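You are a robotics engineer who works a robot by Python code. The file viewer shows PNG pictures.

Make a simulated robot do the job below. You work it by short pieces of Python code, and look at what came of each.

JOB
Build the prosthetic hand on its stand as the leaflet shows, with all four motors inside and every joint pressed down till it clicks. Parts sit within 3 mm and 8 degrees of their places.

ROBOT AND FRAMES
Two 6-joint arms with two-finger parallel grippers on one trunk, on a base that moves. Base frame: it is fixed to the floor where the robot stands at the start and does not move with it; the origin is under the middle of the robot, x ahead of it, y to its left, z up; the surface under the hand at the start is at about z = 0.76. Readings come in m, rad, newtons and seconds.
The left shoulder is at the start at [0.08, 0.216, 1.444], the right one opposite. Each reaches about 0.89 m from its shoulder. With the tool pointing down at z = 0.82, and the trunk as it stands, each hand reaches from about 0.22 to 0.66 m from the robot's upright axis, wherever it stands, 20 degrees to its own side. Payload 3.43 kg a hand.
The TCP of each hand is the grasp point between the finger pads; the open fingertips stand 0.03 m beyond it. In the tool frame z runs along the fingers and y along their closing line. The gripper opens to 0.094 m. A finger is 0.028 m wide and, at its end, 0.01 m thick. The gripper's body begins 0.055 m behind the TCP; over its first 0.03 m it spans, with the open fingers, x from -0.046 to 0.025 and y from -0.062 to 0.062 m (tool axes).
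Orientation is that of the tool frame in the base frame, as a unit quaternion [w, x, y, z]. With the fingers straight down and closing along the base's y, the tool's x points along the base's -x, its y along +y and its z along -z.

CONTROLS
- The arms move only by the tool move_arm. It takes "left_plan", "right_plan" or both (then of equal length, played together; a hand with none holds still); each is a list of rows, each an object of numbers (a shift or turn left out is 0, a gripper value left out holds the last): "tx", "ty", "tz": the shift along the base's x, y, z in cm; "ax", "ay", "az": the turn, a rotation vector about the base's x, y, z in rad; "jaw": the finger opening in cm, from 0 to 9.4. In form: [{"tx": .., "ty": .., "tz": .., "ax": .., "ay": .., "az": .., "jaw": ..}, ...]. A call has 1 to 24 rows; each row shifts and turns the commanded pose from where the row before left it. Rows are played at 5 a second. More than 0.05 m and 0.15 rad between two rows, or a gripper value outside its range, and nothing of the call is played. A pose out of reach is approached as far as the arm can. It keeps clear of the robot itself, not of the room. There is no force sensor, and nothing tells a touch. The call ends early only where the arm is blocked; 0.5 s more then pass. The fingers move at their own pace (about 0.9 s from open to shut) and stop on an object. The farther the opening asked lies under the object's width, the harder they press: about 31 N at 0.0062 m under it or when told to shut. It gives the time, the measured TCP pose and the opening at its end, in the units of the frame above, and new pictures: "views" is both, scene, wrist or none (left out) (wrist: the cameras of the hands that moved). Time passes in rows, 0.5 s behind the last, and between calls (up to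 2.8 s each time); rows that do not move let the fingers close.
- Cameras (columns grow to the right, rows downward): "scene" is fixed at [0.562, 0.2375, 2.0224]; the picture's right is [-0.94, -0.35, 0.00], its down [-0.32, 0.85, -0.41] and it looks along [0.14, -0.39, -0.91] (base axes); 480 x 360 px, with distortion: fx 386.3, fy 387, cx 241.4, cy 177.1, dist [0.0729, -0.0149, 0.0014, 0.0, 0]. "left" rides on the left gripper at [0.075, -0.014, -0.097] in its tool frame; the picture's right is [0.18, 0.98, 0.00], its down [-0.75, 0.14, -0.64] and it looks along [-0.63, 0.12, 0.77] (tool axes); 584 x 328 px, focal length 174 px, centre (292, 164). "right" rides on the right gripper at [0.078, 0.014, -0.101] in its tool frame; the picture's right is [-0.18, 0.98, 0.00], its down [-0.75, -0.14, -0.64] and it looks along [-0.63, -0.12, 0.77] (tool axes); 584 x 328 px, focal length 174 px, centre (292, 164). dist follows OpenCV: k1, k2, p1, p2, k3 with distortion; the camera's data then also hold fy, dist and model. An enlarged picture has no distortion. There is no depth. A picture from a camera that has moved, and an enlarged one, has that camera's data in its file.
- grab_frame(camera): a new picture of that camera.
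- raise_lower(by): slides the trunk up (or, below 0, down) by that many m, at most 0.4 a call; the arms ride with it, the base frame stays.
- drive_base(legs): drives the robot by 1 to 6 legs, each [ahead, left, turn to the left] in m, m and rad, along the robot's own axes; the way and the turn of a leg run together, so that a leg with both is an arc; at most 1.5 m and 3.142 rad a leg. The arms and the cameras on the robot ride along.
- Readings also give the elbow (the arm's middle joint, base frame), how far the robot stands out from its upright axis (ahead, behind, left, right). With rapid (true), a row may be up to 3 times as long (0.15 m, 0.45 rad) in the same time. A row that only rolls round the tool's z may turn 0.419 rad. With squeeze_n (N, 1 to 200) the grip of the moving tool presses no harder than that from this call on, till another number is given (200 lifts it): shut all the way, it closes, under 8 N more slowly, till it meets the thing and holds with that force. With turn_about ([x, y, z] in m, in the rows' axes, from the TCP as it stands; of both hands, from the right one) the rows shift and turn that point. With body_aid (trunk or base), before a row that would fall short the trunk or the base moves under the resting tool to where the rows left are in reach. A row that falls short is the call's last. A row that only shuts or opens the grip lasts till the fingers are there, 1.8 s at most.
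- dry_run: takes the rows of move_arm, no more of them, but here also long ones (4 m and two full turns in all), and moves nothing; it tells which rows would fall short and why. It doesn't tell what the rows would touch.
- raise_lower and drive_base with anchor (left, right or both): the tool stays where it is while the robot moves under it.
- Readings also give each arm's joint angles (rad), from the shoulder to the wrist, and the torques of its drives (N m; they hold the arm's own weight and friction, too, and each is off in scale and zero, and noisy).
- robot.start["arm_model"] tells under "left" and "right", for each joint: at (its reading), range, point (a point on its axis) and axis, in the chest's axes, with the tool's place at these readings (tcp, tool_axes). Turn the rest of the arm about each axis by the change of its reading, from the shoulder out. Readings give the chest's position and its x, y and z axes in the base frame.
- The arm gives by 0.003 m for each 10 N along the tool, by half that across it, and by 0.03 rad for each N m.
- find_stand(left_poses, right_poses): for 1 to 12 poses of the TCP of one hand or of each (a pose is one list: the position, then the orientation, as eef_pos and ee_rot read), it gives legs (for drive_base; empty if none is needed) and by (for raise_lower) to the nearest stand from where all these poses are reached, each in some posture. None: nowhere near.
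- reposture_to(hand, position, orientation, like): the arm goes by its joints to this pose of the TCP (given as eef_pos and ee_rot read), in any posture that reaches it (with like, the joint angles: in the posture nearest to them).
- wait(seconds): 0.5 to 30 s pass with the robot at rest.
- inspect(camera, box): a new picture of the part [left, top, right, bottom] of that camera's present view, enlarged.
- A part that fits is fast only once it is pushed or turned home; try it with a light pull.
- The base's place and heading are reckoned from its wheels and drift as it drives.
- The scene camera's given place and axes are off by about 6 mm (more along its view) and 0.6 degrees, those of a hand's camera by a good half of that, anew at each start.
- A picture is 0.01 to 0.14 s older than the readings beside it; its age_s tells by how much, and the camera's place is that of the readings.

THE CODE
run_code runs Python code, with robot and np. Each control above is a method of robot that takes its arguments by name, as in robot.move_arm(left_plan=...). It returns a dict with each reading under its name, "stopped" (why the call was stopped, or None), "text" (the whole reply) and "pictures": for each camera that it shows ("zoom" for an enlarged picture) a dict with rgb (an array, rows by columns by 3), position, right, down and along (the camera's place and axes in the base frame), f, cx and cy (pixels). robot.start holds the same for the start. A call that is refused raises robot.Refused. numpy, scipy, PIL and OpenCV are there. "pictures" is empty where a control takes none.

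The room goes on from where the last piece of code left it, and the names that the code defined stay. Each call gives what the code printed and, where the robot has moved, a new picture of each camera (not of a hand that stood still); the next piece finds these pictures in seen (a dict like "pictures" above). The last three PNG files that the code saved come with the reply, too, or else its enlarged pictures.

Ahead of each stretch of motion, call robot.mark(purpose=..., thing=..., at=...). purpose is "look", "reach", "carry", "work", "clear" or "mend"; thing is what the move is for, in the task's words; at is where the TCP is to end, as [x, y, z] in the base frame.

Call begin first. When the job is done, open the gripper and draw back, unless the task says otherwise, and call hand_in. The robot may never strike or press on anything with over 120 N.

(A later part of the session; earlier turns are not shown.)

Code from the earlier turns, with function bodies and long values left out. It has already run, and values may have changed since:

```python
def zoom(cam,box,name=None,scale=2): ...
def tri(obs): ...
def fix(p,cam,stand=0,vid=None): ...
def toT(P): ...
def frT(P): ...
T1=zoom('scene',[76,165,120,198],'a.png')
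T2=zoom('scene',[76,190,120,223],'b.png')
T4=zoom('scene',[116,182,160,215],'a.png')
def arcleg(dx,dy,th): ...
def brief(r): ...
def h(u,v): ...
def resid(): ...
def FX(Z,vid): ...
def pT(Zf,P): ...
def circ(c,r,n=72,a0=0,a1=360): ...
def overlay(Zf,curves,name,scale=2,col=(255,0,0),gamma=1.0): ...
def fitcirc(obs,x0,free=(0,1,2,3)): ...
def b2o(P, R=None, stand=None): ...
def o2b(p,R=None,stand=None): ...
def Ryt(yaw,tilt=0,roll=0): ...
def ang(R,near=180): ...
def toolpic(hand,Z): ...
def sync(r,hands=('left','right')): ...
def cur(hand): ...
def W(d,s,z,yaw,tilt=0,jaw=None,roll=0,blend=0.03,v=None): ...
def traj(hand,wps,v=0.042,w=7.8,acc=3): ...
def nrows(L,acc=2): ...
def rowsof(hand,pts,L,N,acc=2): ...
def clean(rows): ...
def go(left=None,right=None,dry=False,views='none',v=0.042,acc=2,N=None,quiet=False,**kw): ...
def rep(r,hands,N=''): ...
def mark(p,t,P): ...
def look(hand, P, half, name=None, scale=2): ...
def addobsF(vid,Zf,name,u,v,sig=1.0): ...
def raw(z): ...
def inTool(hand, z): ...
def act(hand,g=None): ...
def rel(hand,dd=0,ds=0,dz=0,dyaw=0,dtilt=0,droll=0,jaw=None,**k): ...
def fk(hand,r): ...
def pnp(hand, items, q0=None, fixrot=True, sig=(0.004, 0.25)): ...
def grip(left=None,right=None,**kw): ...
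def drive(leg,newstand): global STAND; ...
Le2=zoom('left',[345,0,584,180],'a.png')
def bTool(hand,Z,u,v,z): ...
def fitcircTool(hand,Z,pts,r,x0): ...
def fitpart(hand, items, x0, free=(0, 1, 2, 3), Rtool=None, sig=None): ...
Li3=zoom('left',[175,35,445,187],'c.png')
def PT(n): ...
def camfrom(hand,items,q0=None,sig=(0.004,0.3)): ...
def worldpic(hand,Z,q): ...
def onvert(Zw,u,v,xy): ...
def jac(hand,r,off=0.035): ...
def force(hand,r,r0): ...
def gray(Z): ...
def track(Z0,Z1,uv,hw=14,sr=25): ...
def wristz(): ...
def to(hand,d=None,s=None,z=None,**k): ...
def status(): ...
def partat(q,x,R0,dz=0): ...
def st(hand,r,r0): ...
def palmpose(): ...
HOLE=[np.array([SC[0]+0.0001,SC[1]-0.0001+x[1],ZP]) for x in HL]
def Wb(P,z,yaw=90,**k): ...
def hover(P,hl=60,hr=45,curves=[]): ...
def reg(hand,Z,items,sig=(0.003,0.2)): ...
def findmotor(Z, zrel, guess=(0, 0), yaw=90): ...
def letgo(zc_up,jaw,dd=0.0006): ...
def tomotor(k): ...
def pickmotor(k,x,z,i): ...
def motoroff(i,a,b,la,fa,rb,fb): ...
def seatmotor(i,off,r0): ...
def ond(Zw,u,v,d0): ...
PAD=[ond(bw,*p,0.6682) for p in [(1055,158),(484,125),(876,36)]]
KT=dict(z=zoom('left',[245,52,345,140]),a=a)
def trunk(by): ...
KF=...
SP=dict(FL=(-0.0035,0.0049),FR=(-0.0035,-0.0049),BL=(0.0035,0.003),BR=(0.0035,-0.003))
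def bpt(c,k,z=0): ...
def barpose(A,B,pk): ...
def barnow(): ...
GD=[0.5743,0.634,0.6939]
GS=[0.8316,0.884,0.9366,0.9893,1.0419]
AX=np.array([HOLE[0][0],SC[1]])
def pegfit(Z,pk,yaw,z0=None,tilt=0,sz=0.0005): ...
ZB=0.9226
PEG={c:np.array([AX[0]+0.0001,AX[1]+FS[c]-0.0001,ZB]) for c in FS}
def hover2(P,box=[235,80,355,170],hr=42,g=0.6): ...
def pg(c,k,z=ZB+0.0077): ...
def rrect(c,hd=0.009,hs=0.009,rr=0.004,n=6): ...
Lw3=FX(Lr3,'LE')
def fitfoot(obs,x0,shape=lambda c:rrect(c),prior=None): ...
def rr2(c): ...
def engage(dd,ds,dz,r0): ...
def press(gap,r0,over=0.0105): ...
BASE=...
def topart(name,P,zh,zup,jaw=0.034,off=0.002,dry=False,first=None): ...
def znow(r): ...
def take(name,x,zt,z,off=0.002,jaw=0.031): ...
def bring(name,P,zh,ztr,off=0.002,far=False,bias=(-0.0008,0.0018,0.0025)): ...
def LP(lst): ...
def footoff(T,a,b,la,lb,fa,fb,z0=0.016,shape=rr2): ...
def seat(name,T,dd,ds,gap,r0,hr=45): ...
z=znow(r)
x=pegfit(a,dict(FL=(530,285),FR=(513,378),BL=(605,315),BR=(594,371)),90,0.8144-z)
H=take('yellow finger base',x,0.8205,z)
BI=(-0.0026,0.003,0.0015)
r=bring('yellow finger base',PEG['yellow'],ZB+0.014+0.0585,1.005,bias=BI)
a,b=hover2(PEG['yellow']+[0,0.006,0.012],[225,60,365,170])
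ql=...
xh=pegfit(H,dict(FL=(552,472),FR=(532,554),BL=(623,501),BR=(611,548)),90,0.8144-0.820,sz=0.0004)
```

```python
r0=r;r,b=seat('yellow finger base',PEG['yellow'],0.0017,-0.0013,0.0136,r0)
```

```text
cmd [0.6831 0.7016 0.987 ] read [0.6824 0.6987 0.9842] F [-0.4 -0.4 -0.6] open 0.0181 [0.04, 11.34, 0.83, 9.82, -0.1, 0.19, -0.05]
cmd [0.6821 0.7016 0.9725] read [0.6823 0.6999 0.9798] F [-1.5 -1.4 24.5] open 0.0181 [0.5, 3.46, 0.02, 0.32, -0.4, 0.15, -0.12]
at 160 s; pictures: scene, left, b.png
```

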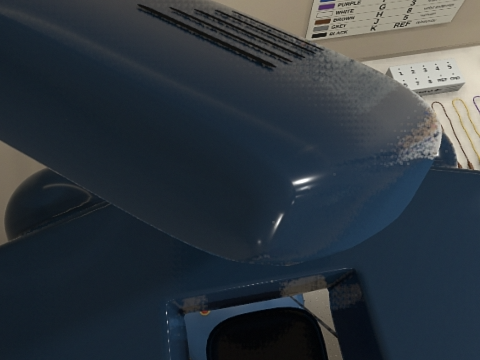

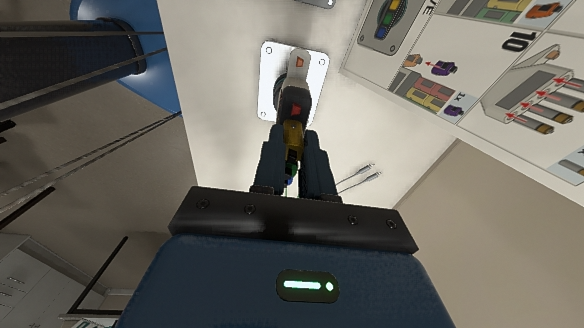

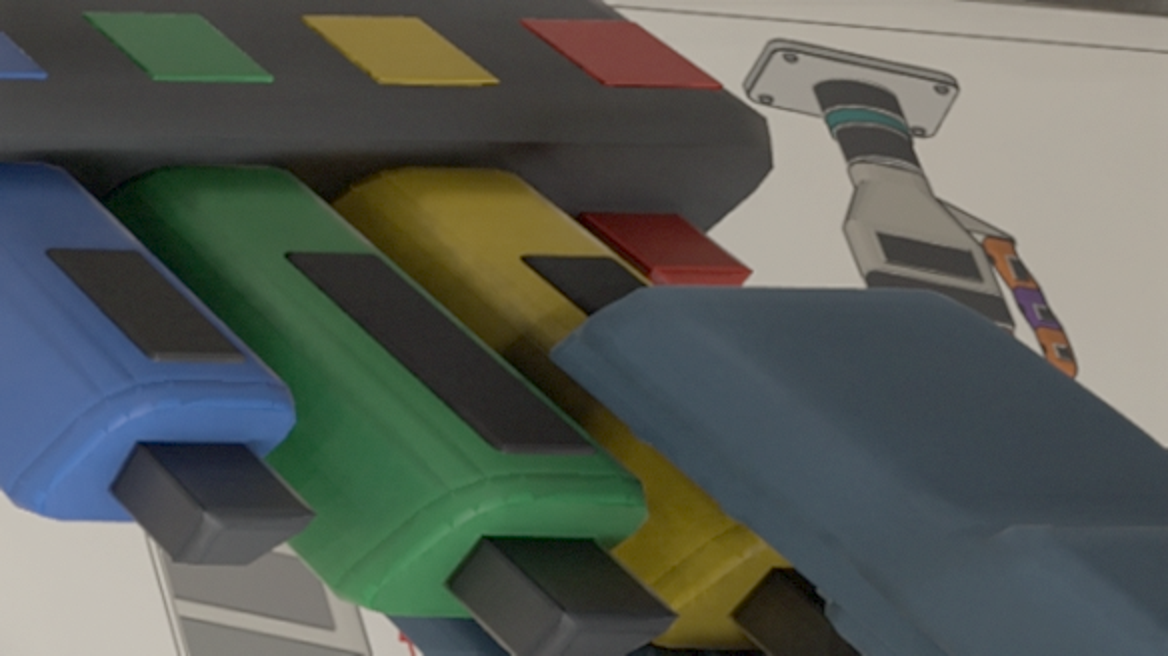

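```python
press.__defaults__=(0.012,)
mark('clear','yellow finger base',[*PEG['yellow'][:2],1.0]);letgo(0.0082,0.031,0.0006)
r,a=topart('red finger base',BASE['red'],0.855,1.002)
```

```text
left opening 0.0308 t 161.2 None
11 rows; every row is in reach
left 10 t 163.7 at [0.633  0.9384 0.8565] [90.  -0.2 -0.3] err mm [-1.  -1.4 -0.3] open 0.0338 chest z 1.4581 
   q [0.351, 0.152, 0.0, 1.396, 0.0, -1.543, -1.93] tq [-0.09, 8.67, 0.17, 9.81, -0.16, -0.02, 0.08]
at 164 s; pictures: scene, left, a.png
```

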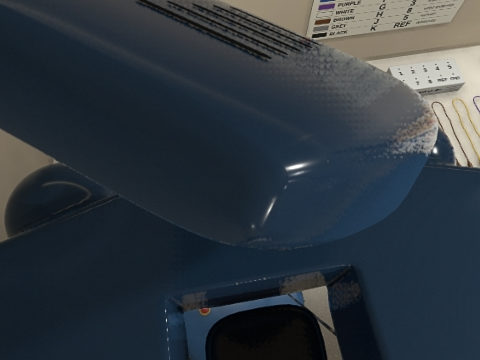

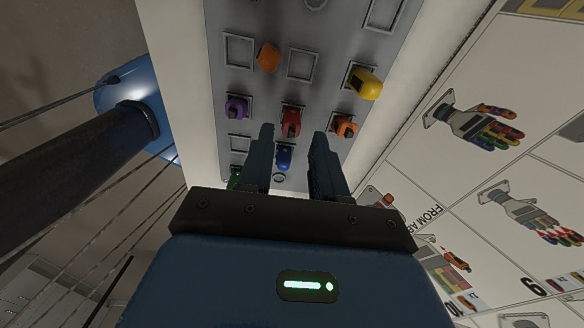

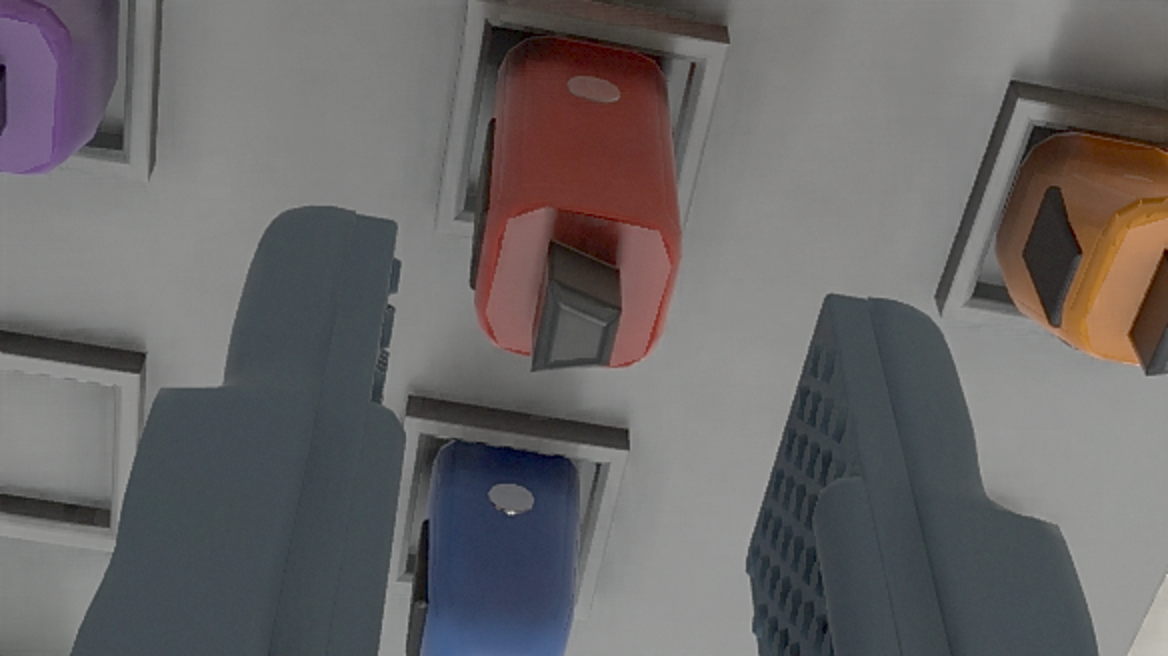

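```python
KR=dict(g=robot.grab_frame(camera='left')['pictures']['left'],z1=zoom('left',[205,25,325,130]),z2=zoom('left',[300,50,420,150]),a=a)
z=znow(r);x=pegfit(a,dict(FL=(549,279),FR=(531,371),BL=(622,309),BR=(611,365)),90,0.8103-z)
H=take('red finger base',x,0.817,z,off=0.003)
BI=(-0.0018,0.0028,0.0015)
r=bring('red finger base',PEG['red'],ZB+0.014+0.055,1.0,off=0.003,bias=BI)
a,b=hover2(PEG['red']+[0,0.0,0.012],[225,50,365,165])
```

```text
peg rel [ -0.1  -2.7 -45.4] yaw 0.5 0.6
left opening 0.0179 t 165.8 None
left  t 165.8 at [0.6344 0.9394 0.8185] [90.  -0.1 -0.1] err mm [ 0.4 -0.7  0.4] open 0.0179 chest z 1.4581 
   q [0.353, 0.182, 0.0, 1.236, 0.0, -1.415, -1.932] tq [-0.42, 9.62, 0.12, 9.19, -0.18, 0.05, 0.01]
10 rows; every row is in reach
left 10 t 168.2 at [0.6825 0.727  0.9932] [90.2 -0.1 -0.1] err mm [0.3 0.9 0.1] open 0.0179 chest z 1.4581 
   q [-0.168, 0.253, 0.0, 1.688, -0.002, -1.941, -1.412] tq [0.24, 11.51, 0.14, 8.74, 0.07, 0.07, 0.05]
at 168 s; pictures: scene, left, c.png, a.png, b.png
```

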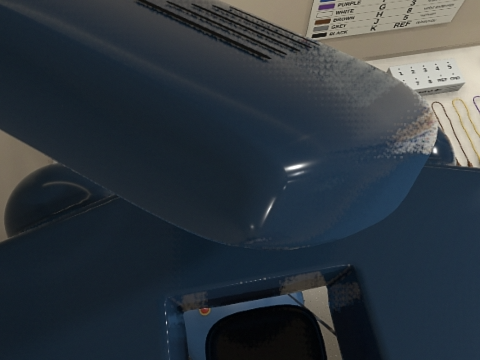

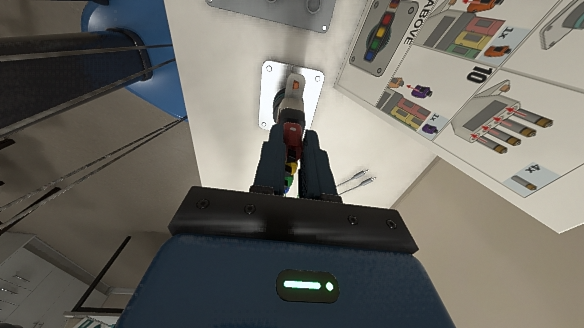

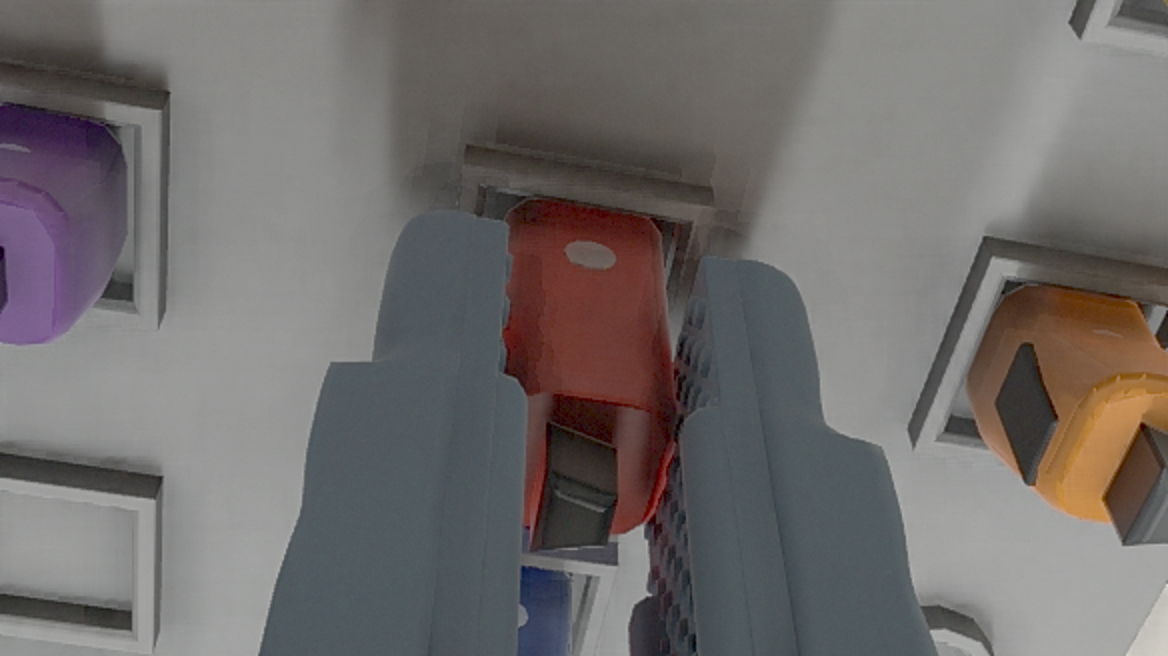

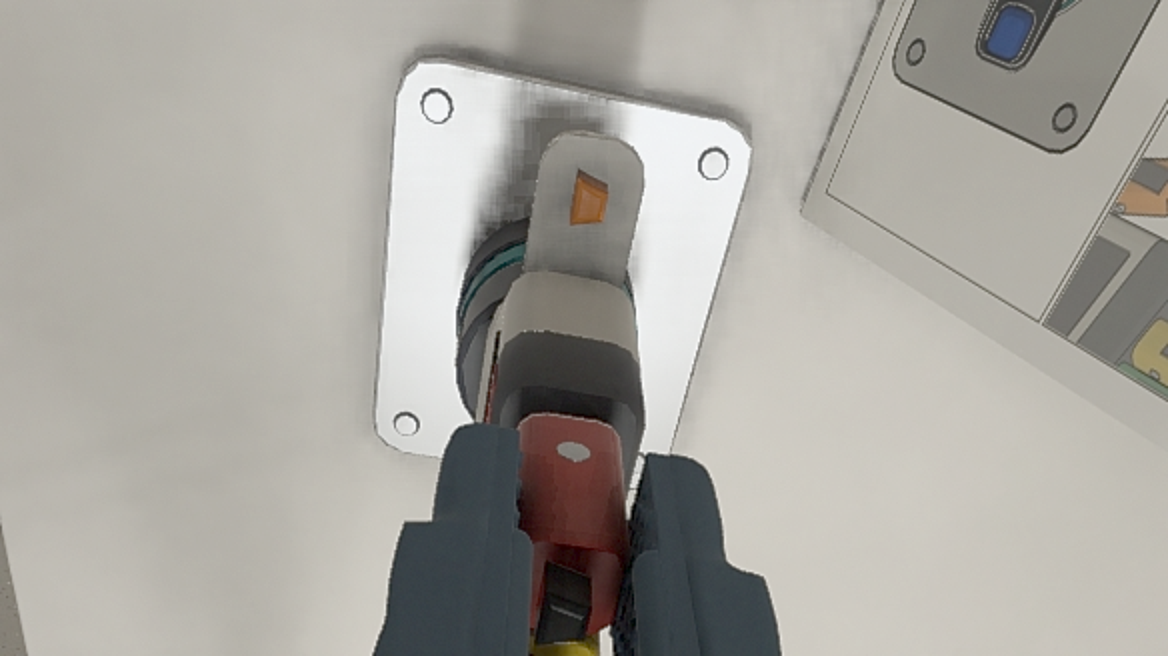

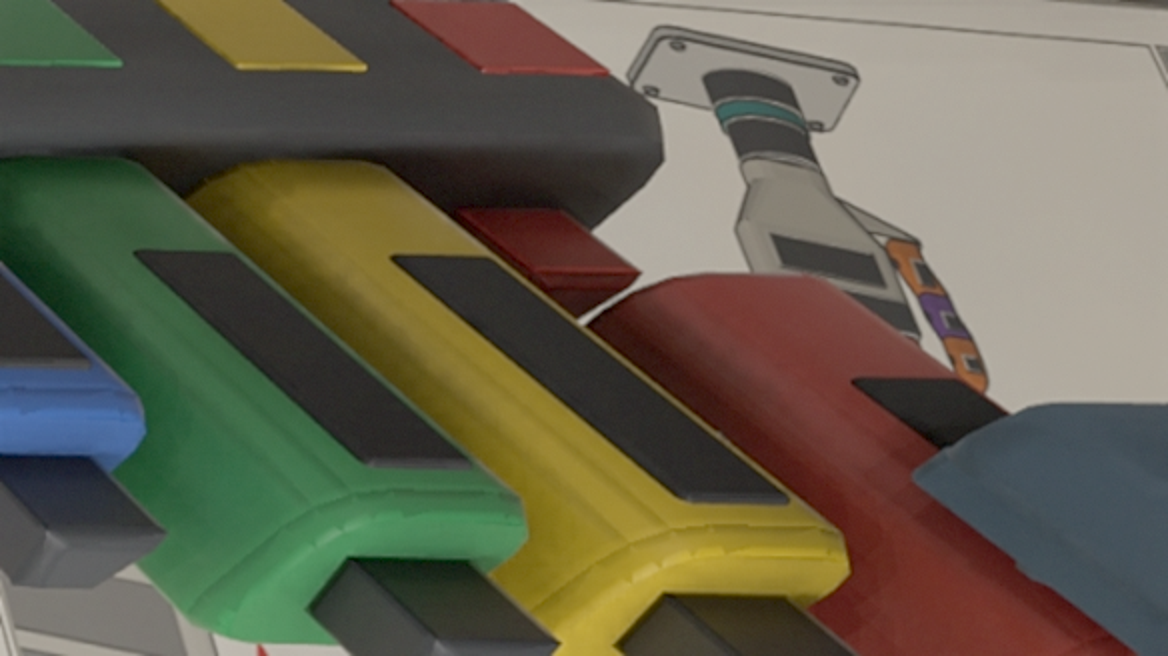

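```python
def q0of(hand,Z):
    P,R=o2b(*toolpic(hand,Z));return np.r_[P,ang(R,120)]
qT,e1=pnp('left',[(KT['z'],PT(n),*p) for n,p in [('sFL',(374,111)),('sBL',(762,190)),('sFR',(338,554))]]+[(KT['a'],HOLE[0],554,351)],q0of('left',KT['z']),sig=(0.003,0.2))
qF,e2=pnp('left',[(KF['palm'],PT(n),*p) for n,p in [('sFR',(318,80)),('sFL',(609,62)),('sBL',(723,227)),('tBR',(878,199)),('g1',(253,223))]]+[(KF['palm'],PAD[2],338,401),(KF['palm'],PAD[0],254,494)],q0of('left',KF['g']),sig=(0.003,0.2));print(qT,e1,qF,e2)
A_=worldpic('left',KT['z'],qT);B_=worldpic('left',KF['thumb'],qF);TP={}
for k,p1,p2 in [('FL',(569,209),(582,378)),('FR',(560,273),(453,386)),('BL',(615,228),(627,432)),('BR',(610,269),(538,441)),('bFL',(572,193),(665,278))]:
    X,e=tri([(A_,*h(*p1)),(B_,*h(*p2))]);TP[k]=toT(X);print(k,TP[k],e)
TPC=np.mean([TP[k] for k in SP],0);print(TPC,TPC[:2]-AX)
off,aw,bw,ql=footoff(PEG['red'],a,b,[('sFL',(437,107)),('sBL',(713,164)),('sFR',(406,425)),(TPC+[*SP['FL'],0],(576,182)),(TPC+[*SP['FR'],0],(570,225)),(TPC+[*SP['BL'],0],(607,194)),(TPC+[*SP['BR'],0],(604,221))],
 [(('red','FL'),(641,272)),(('red','FR',ZB),(458,209)),(('red','FL',ZB),(562,209))],[(546,413),(592,419),(519,424),(619,434)],[(715,273),(805,276),(670,279),(625,301)])
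xh=pegfit(H,dict(FL=(546,468),FR=(529,551),BL=(617,496),BR=(606,544)),90,0.8103-0.8175,sz=0.0004)
print('by held peg',np.round((partat(ql,xh,Ryt(90),-0.0483)-PEG['red'])*1000,1))
```

```text
[ 0.6845  0.721   0.9726 89.923  -0.2426 -0.092 ] 0.3 [  0.6093   0.9192   0.8569 165.112   -0.0696  -0.3138] 2.2
FL [0.6801 0.7519 0.8656] [0.0, 0.0]
FR [0.6804 0.7425 0.8657] [0.2, 0.2]
BL [0.6874 0.7505 0.8657] [0.1, 0.1]
BR [0.6876 0.7444 0.866 ] [0.4, 0.4]
bFL [0.6806 0.7523 0.8576] [0.0, 0.0]
[0.6839 0.7473 0.8657] [-0.      0.0605]
tool [ 0.6824  0.7279  0.9929 90.1612 -0.152  -0.0628] 1.4 0.7 
off [-1.   3.  14.6] [0.1 0.8 0.6 0.1 0.3 0.4 0.8 0.1] foot-tcp [  0.6  -4.7 -55.8]
peg rel [-0.1 -3.  -7.2] yaw 0.6 0.6
by held peg [-1.7  4.8 14.8]
at 168 s; pictures: none, as the robot has not moved
```

```python
r0=r
mark('carry','red finger base',[*PEG['red'][:2],0.98])
r=go([rel('left',0.001,-0.0032,-0.003)],v=0.006,acc=1,quiet=True);F=st('left',r,r0)
a,b=hover2(PEG['red']+[0,0.0,0.012],[250,65,340,150])
```

```text
cmd [0.6832 0.7229 0.9901] read [0.6837 0.7214 0.9888] F [ 0.1 -0.1 -0.6] open 0.0179 [-0.62, 11.3, 0.75, 9.19, -0.12, 0.08, 0.07]
at 169 s; pictures: scene, left, a.png, b.png
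```

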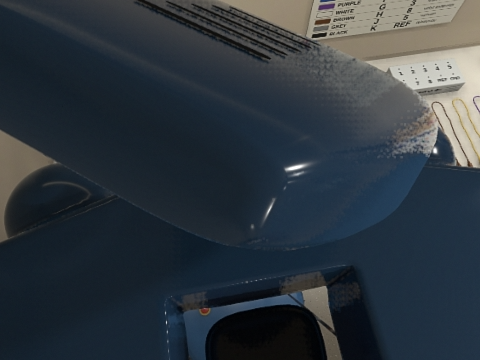

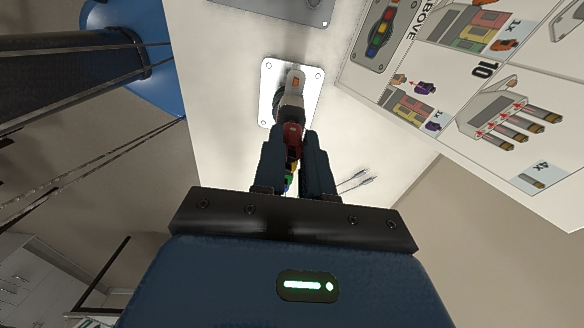

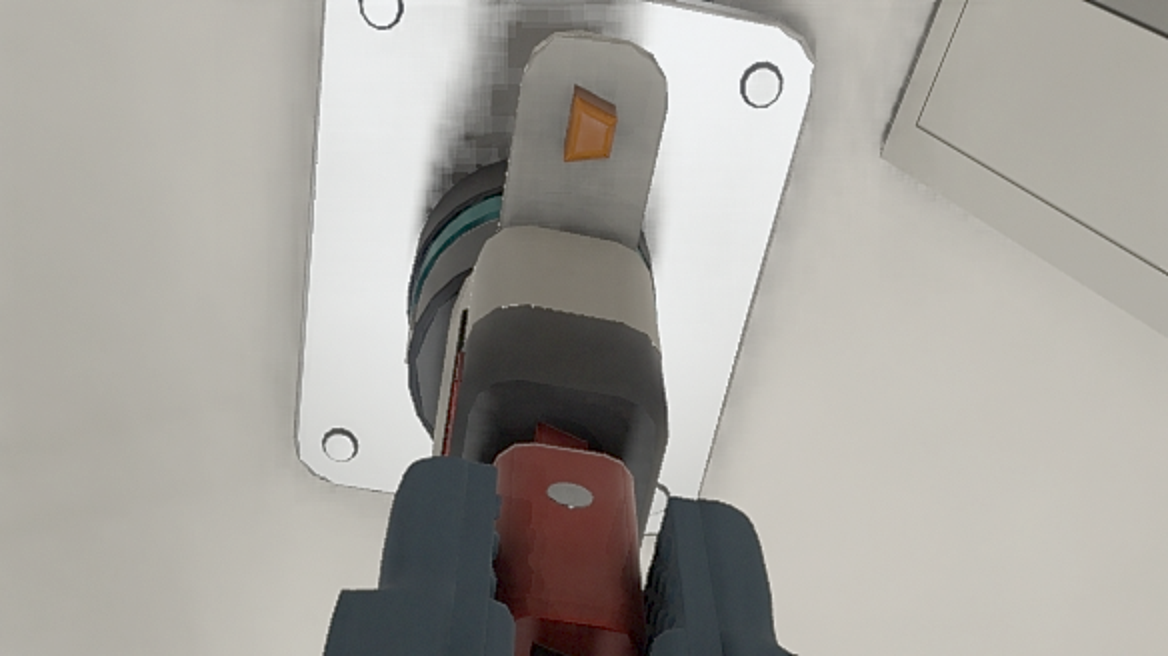

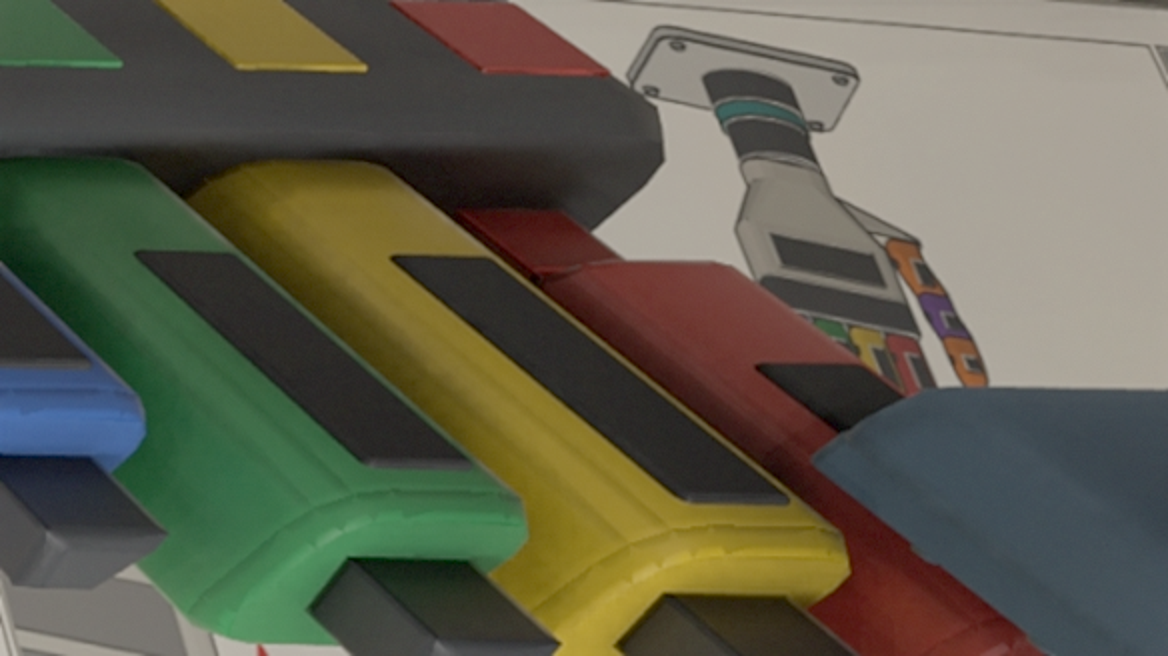

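```python
off,aw,bw,ql=footoff(PEG['red'],a,b,[('sBL',(761,85)),('sFR',(339,446)),(TPC+[*SP['FL'],0],(573,101)),(TPC+[*SP['FR'],0],(564,161)),(TPC+[*SP['BL'],0],(616,120)),(TPC+[*SP['BR'],0],(611,157)),(('red','FL',ZB),(539,423)),(('red','BL',ZB),(587,441))],
 [(('red','FL'),(641,272)),(('red','FR',ZB),(458,209)),(('red','FL',ZB),(562,209))],[(530,444),(595,453),(498,459),(629,473)],[(625,260),(710,262),(585,265),(545,282)],z0=0.011)
```

```text
tool [ 0.6838  0.7231  0.9893 90.2468 -0.0106 -0.0208] 1.7 0.7 
off [ 0.1 -1.6 12. ] [0.2 0.4 0.3 0.  0.  0.7 0.1 0.7] foot-tcp [  0.4  -4.5 -54.6]
at 169 s; pictures: none, as the robot has not moved
```

```python
r,b=seat('red finger base',PEG['red']-[0,0.008,0],0,0.0007,0.0112,r0)
```

```text
cmd [0.6832 0.7236 0.9829] read [0.683  0.7225 0.9859] F [-0.5  1.2  5.2] open 0.0179 [-0.83, 9.15, 0.23, 7.51, 0.22, 0.28, 0.01]
RESISTS
at 170 s; pictures: scene, left, b.png
```

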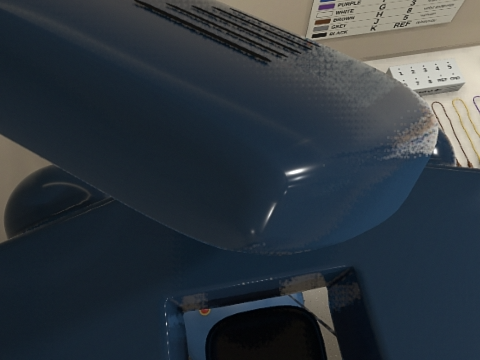

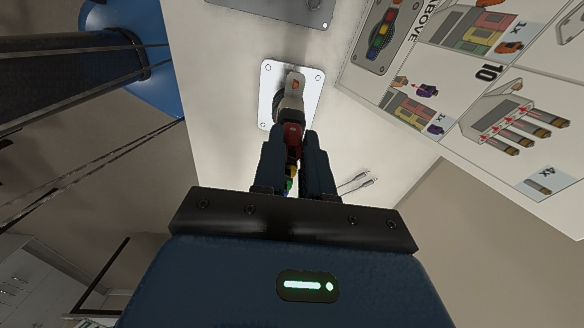

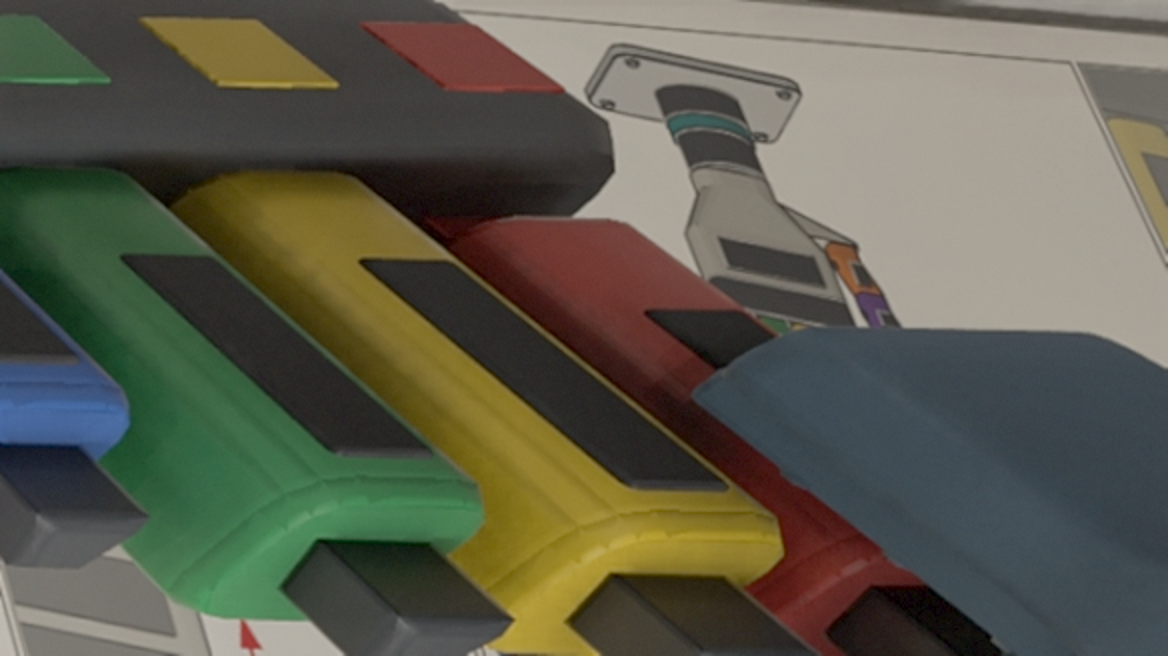

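```python
a,b=hover2(PEG['red']+[0,0.0,0.012],[250,65,340,150])
```

```text
at 170 s; pictures: a.png, b.png
```

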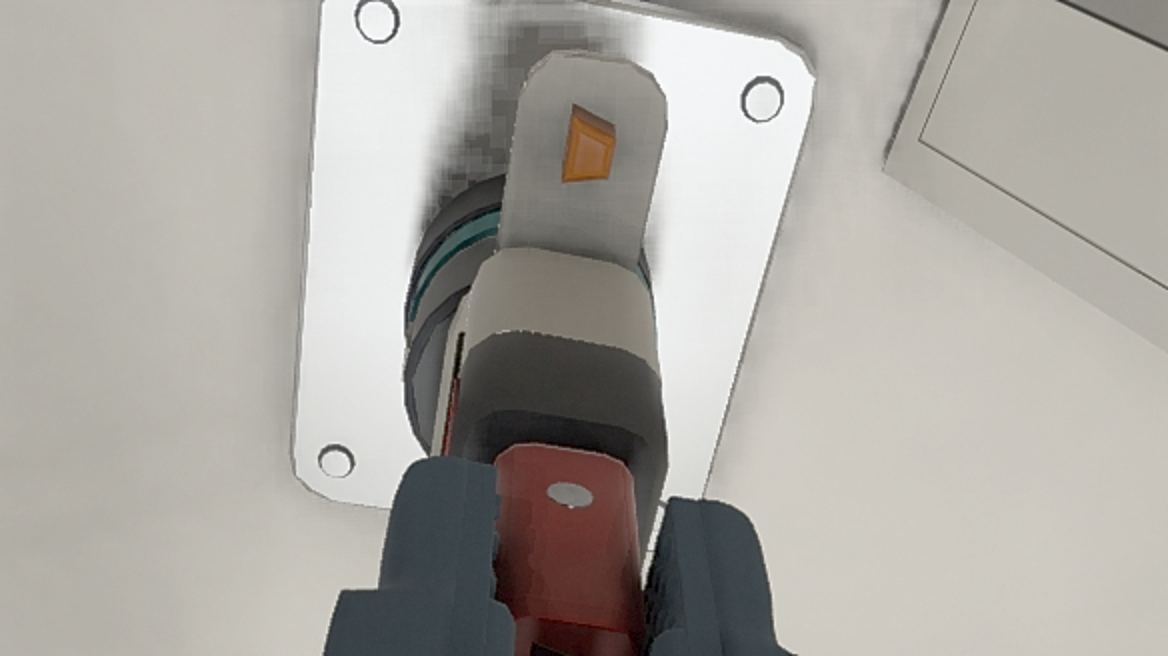

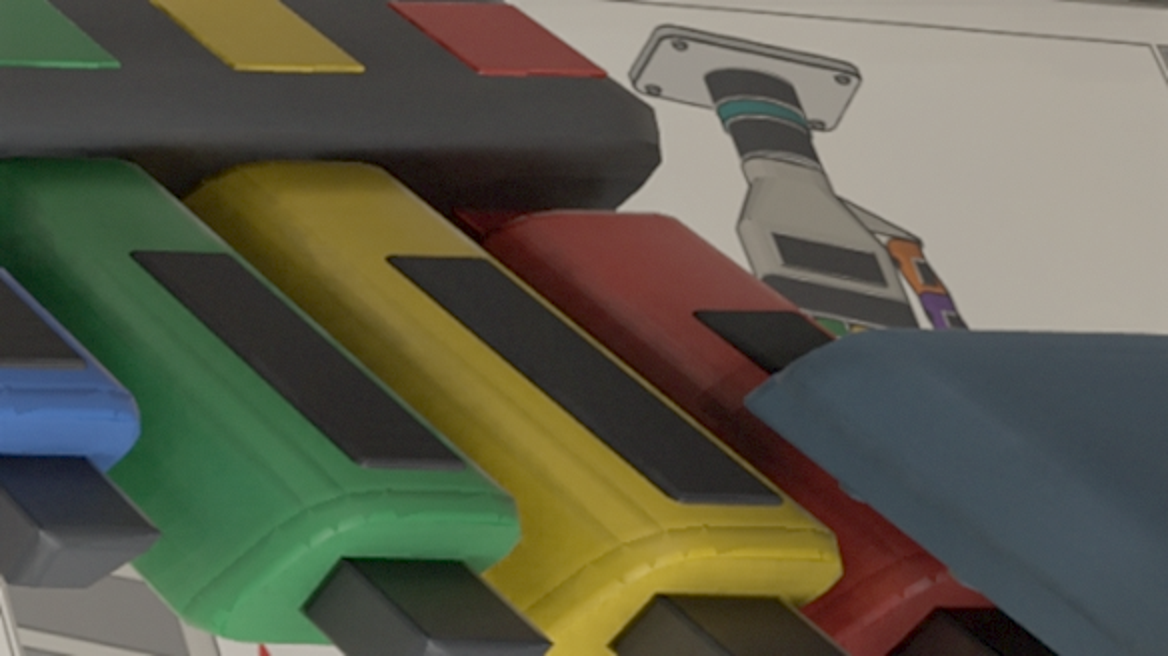

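```python
off,aw,bw,ql=footoff(PEG['red'],a,b,[('sBL',(762,100)),('sFL',(377,21)),('sFR',(336,462)),(TPC+[*SP['FL'],0],(570,121)),(TPC+[*SP['FR'],0],(562,182)),(TPC+[*SP['BL'],0],(615,140)),(TPC+[*SP['BR'],0],(609,178))],
 [(('red','FL'),(638,273)),(('red','FR',ZB),(455,210)),(('red','FL',ZB),(559,210))],[(530,444),(595,453),(498,459),(629,473)],[(565,210),(652,213),(527,214),(487,233)],z0=0.006)
```

```text
tool [ 0.6834  0.7245  0.985  90.1103 -0.2302 -0.1301] 1.5 0.7 
off [-0.  -0.9  5.9] [0.1 0.8 0.8 0.2 0.1 0.5 0.2 0.5] foot-tcp [  0.6  -5.2 -56.5]
at 170 s; pictures: none, as the robot has not moved
```

```python
r=go([rel('left',0,0.0012,0)],quiet=True,N=1);F=st('left',r,r0)
if F[2]<3:
    mark('work','red finger base',[*PEG['red'][:2],0.978]);r,F=press(0.0035,r0)
b=look('right',PEG['red']+[0,0.0,0.012],42);overlay(b,[],'b.png',gamma=.6);
```

```text
cmd [0.6832 0.7248 0.9829] read [0.6821 0.7242 0.9833] F [-0.3 -0.5 -1.1] open 0.0179 [0.39, 11.33, 0.16, 9.6, -0.08, 0.18, -0.08]
cmd [0.6822 0.7248 0.9674] read [0.6823 0.7228 0.9768] F [-1.7  3.3 28.9] open 0.0179 [-1.42, 1.56, -0.31, -0.91, 0.69, 0.46, 0.04]
at 171 s; pictures: scene, left, b.png
```

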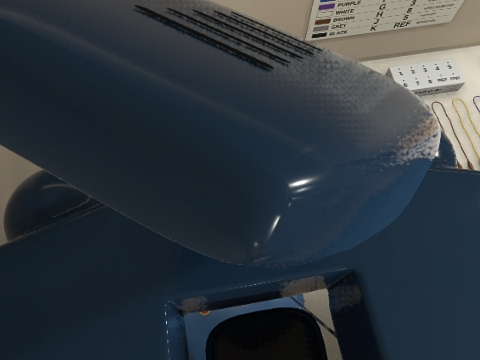

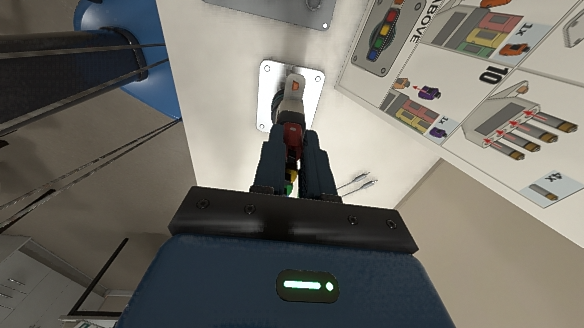

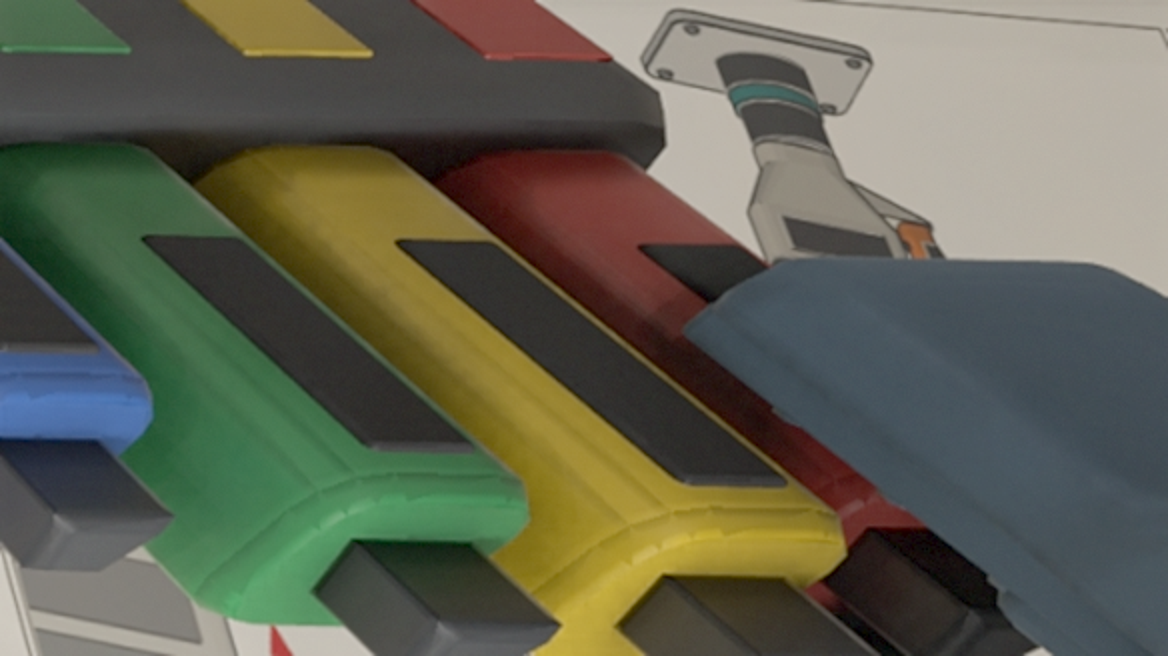

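```python
TIP=dict(blue=np.array([GD[1],GS[1],0]),green=np.array([GD[0],GS[0],0]),yellow=np.array([GD[2],GS[3],0]),red=np.array([GD[0],GS[4],0]))
for nm,Z,p in [('yellow',T1,(513,150)),('red',T2,(178,375)),('blue',T4,(360,58)),('green',T4,(712,343))]: print(nm,onvert(fix(Z,'scene'),*p,TIP[nm][:2]))
print(toT(tri([(Lw3,*h(931,461)),(FX(Li3,'LD'),*h(408,478))])[0]),onvert(Lw3,931,461,TIP['blue'][:2]),onvert(FX(Li3,'LD'),118,298,TIP['green'][:2]),onvert(FX(Li3,'LD'),1063,222,TIP['red'][:2]),onvert(FX(Le2,'LC'),812,596,TIP['yellow'][:2]))
mark('clear','red finger base',[*PEG['red'][:2],1.0]);letgo(0.0098,0.031,0.0006)
r=trunk(0.018)
def totip(name,P,zh,off,jaw=0.034,up=0.003,zt=0.804):
    mark('reach',name,[P[0],P[1]+off,zh]);c=cur('left')
    wl=[W(c[0],max(c[1]+0.03,0.765),c[2]+up,90,jaw=jaw,blend=0.025),Wb(P+[0,off,0],zh+0.045,blend=0.03),Wb(P+[0,off,0],zh)]
    d=go(wl+[Wb(P+[0,off,0],zt)],dry=True)
    if 'every row' not in d['text']: return
    r=go(wl);a=look('left',[P[0],P[1],0.787],55);overlay(a,[],'a.png',gamma=.55);return r,a
r,a=totip('blue fingertip',TIP['blue'],0.84,-0.002)
RO=zoom('right',[400,50,584,250],'b.png');RO2=zoom('right',[435,140,545,215]);overlay(RO2,[],'c.png',gamma=.6);
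```

```text
yellow [0.6947 0.988  0.8116]
red [0.5752 1.0408 0.8072]
blue [0.6344 0.8832 0.8016]
green [0.5748 0.8304 0.8084]
[0.6346 0.8862 0.7979] [0.6343 0.8841 0.801 ] [0.5748 0.8319 0.806 ] [0.5743 1.0419 0.8067] [0.6932 0.9895 0.809 ]
left opening 0.0311 t 173.0 None
None 1.4584 1.4753
left  t 173.9 at [0.6816 0.7227 0.9933] [90.2 -0.1 -0.3] err mm [-1.2 -2.1 -1.9] open 0.0311 chest z 1.4753 
   q [-0.176, 0.241, 0.0, 1.649, -0.003, -1.887, -1.403] tq [0.33, 10.81, 0.17, 9.73, -0.05, -0.05, 0.04]
right  t 173.9 at [0.6019 0.4486 1.0049] [191.7   0.    0. ] err mm [ 1.9 -1.4  1.9] open 0.0475 chest z 1.4753 
   q [-0.234, 0.038, 0.0, 1.944, 0.0, -1.983, 0.038] tq [0.05, 8.2, -0.36, 7.37, -0.07, -0.17, 0.05]
9 rows; every row is in reach
left 8 t 175.9 at [0.6359 0.8786 0.8382] [90.2 -0.1 -0.3] err mm [ 1.9 -4.6 -3.6] open 0.0338 chest z 1.476 
   q [0.208, 0.127, 0.0, 1.312, 0.0, -1.436, -1.785] tq [-0.34, 8.62, -0.35, 9.61, -0.18, -0.09, 0.07]
at 176 s; pictures: scene, right, left, a.png, b.png, c.png
```

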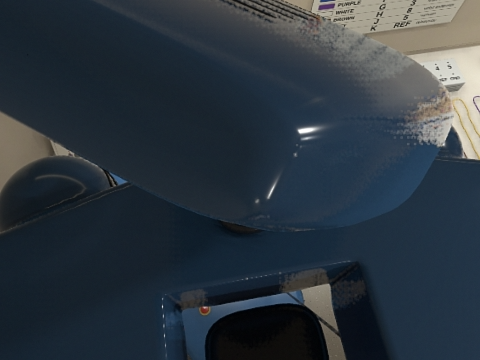

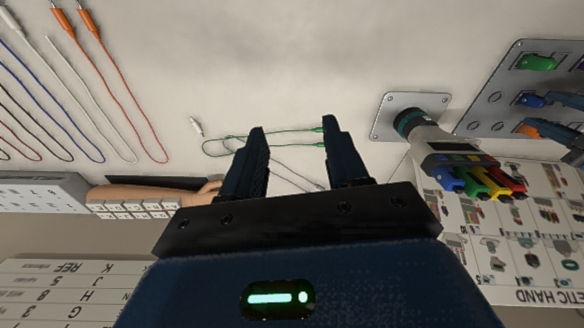

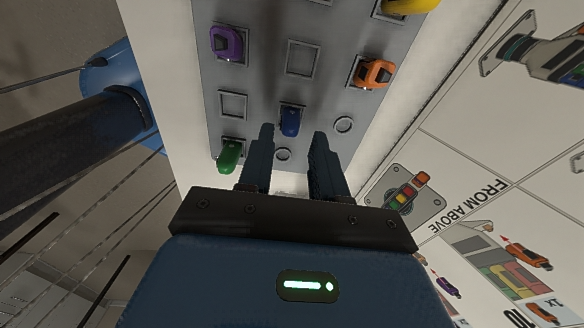

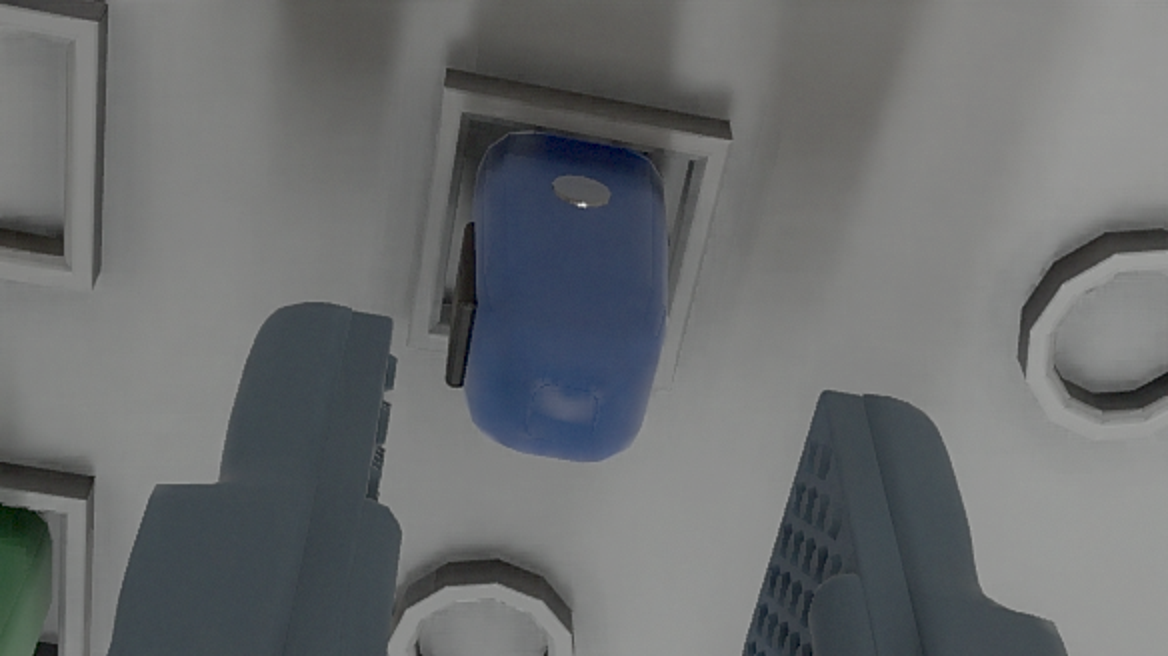

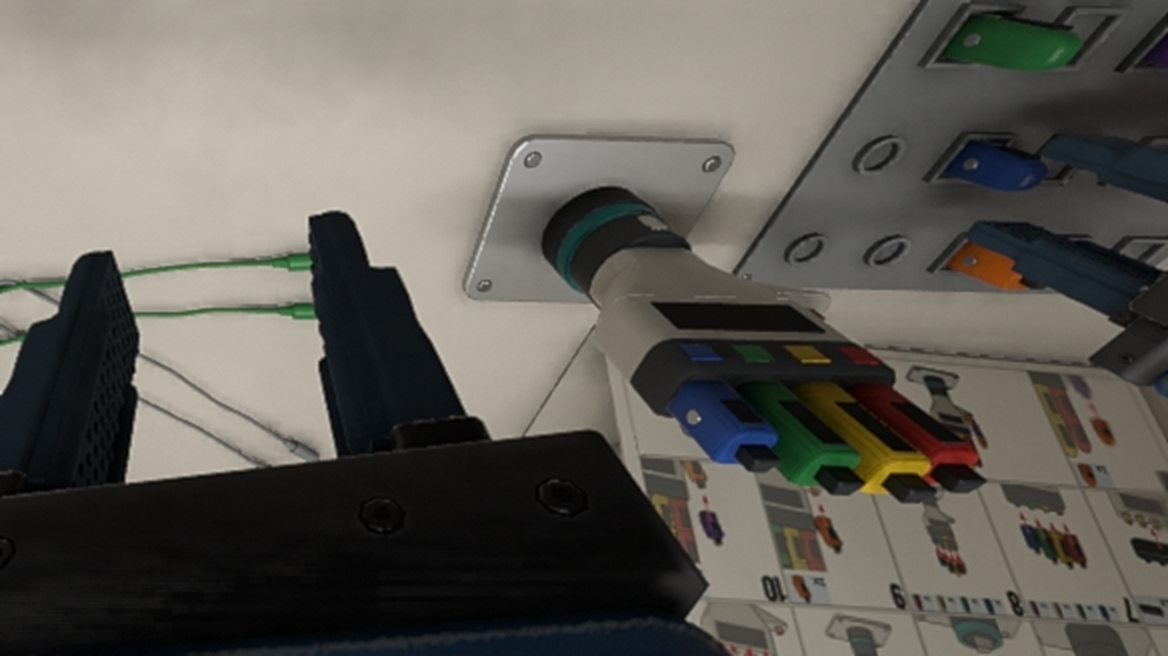

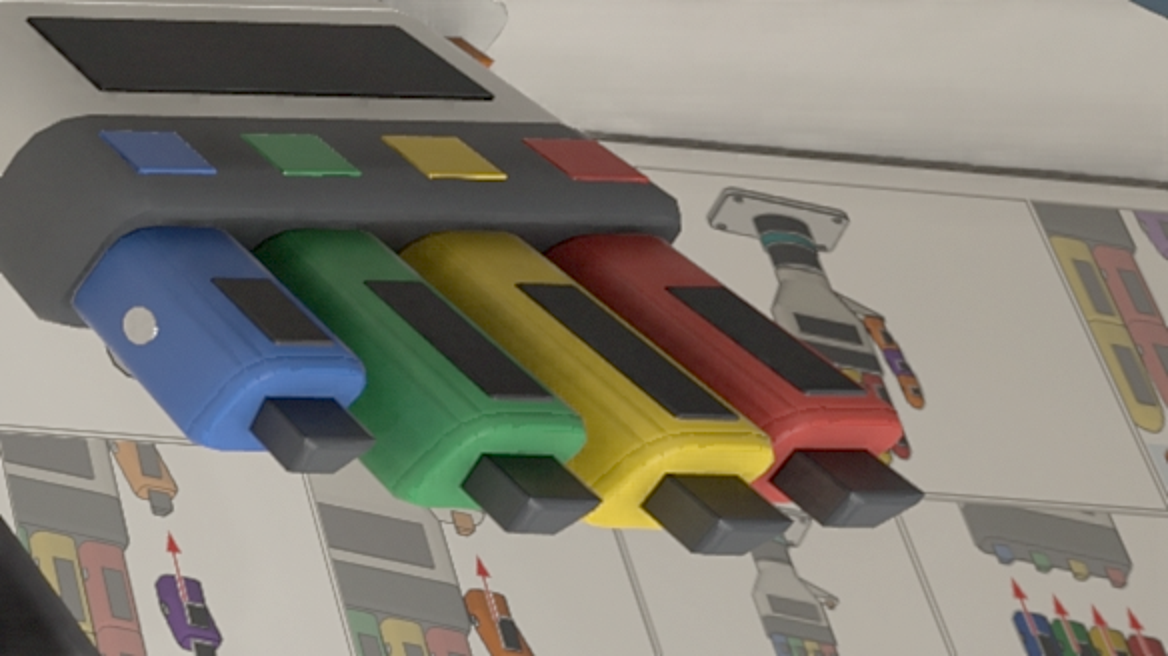

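```python
qo,e=pnp('right',[(RO,PT(n),*p) for n,p in [('sFR',(533,160)),('sFL',(712,165)),('sBR',(484,286)),('tBR',(747,277)),('vGt',(972,41))]]+[(RO2,PAD[0],494,99),(RO2,PAD[1],101,90),(RO2,PAD[2],398,27)],act('right'));print(qo,e)
ROw=worldpic('right',RO2,qo);J={}
for c,p,pb,pc in [('blue',(374,440),(335,399),(265,398)),('green',(600,502),(555,457),(481,455)),('yellow',(790,521),(739,476),(665,474)),('red',(923,494),(869,452),(795,450))]:
    X=[ond(ROw,*u,PEG[c][0]-0.0035) for u in (p,pb,pc)];J[c]=np.array([PEG[c][0],(X[1][1]+X[2][1])/2,(X[1][2]+X[2][2])/2]);print(c,X[0],J[c],PEG[c])
def tipfit(a,riv,top,ztop,z):
    R=Ryt(90);p1=R@bTool('left',a,*riv,z-0.7753)-[0,0.0095,0];p2=R@bTool('left',a,*top,z-ztop);print('tip rel',np.round(p1*1000,1),np.round(p2*1000,1));m=(p1+p2)/2;return np.array([m[0],m[1],0,0.])
z=znow(r);x=tipfit(a,(581,191),(563,412),0.801,z)
H=take('blue fingertip',x,0.8065,z,off=-0.002)
```

```text
[  0.6028   0.4488   1.0033 191.919    0.1057  -0.0149] 1.1
blue [0.6805 0.6574 0.9603] [0.684  0.6527 0.9527] [0.684  0.6531 0.9226]
green [0.6805 0.6798 0.9705] [0.684  0.6754 0.9627] [0.684  0.6755 0.9226]
yellow [0.6805 0.7027 0.973 ] [0.684  0.6981 0.9654] [0.684  0.6979 0.9226]
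red [0.6805 0.7257 0.968 ] [0.684  0.7207 0.9606] [0.684  0.7203 0.9226]
tip rel [ -2.1   2.4 -63.8] [ -2.1   2.9 -38.1]
left opening 0.0175 t 178.2 None
left  t 178.2 at [0.6316 0.8796 0.8075] [90.  -0.1 -0.1] err mm [-0.8 -4.1 -1.7] open 0.0175 chest z 1.476 
   q [0.215, 0.148, 0.0, 1.187, 0.0, -1.332, -1.792] tq [-0.32, 8.15, 0.42, 8.44, -0.13, -0.1, -0.07]
at 178 s; pictures: scene, left, c.png
```

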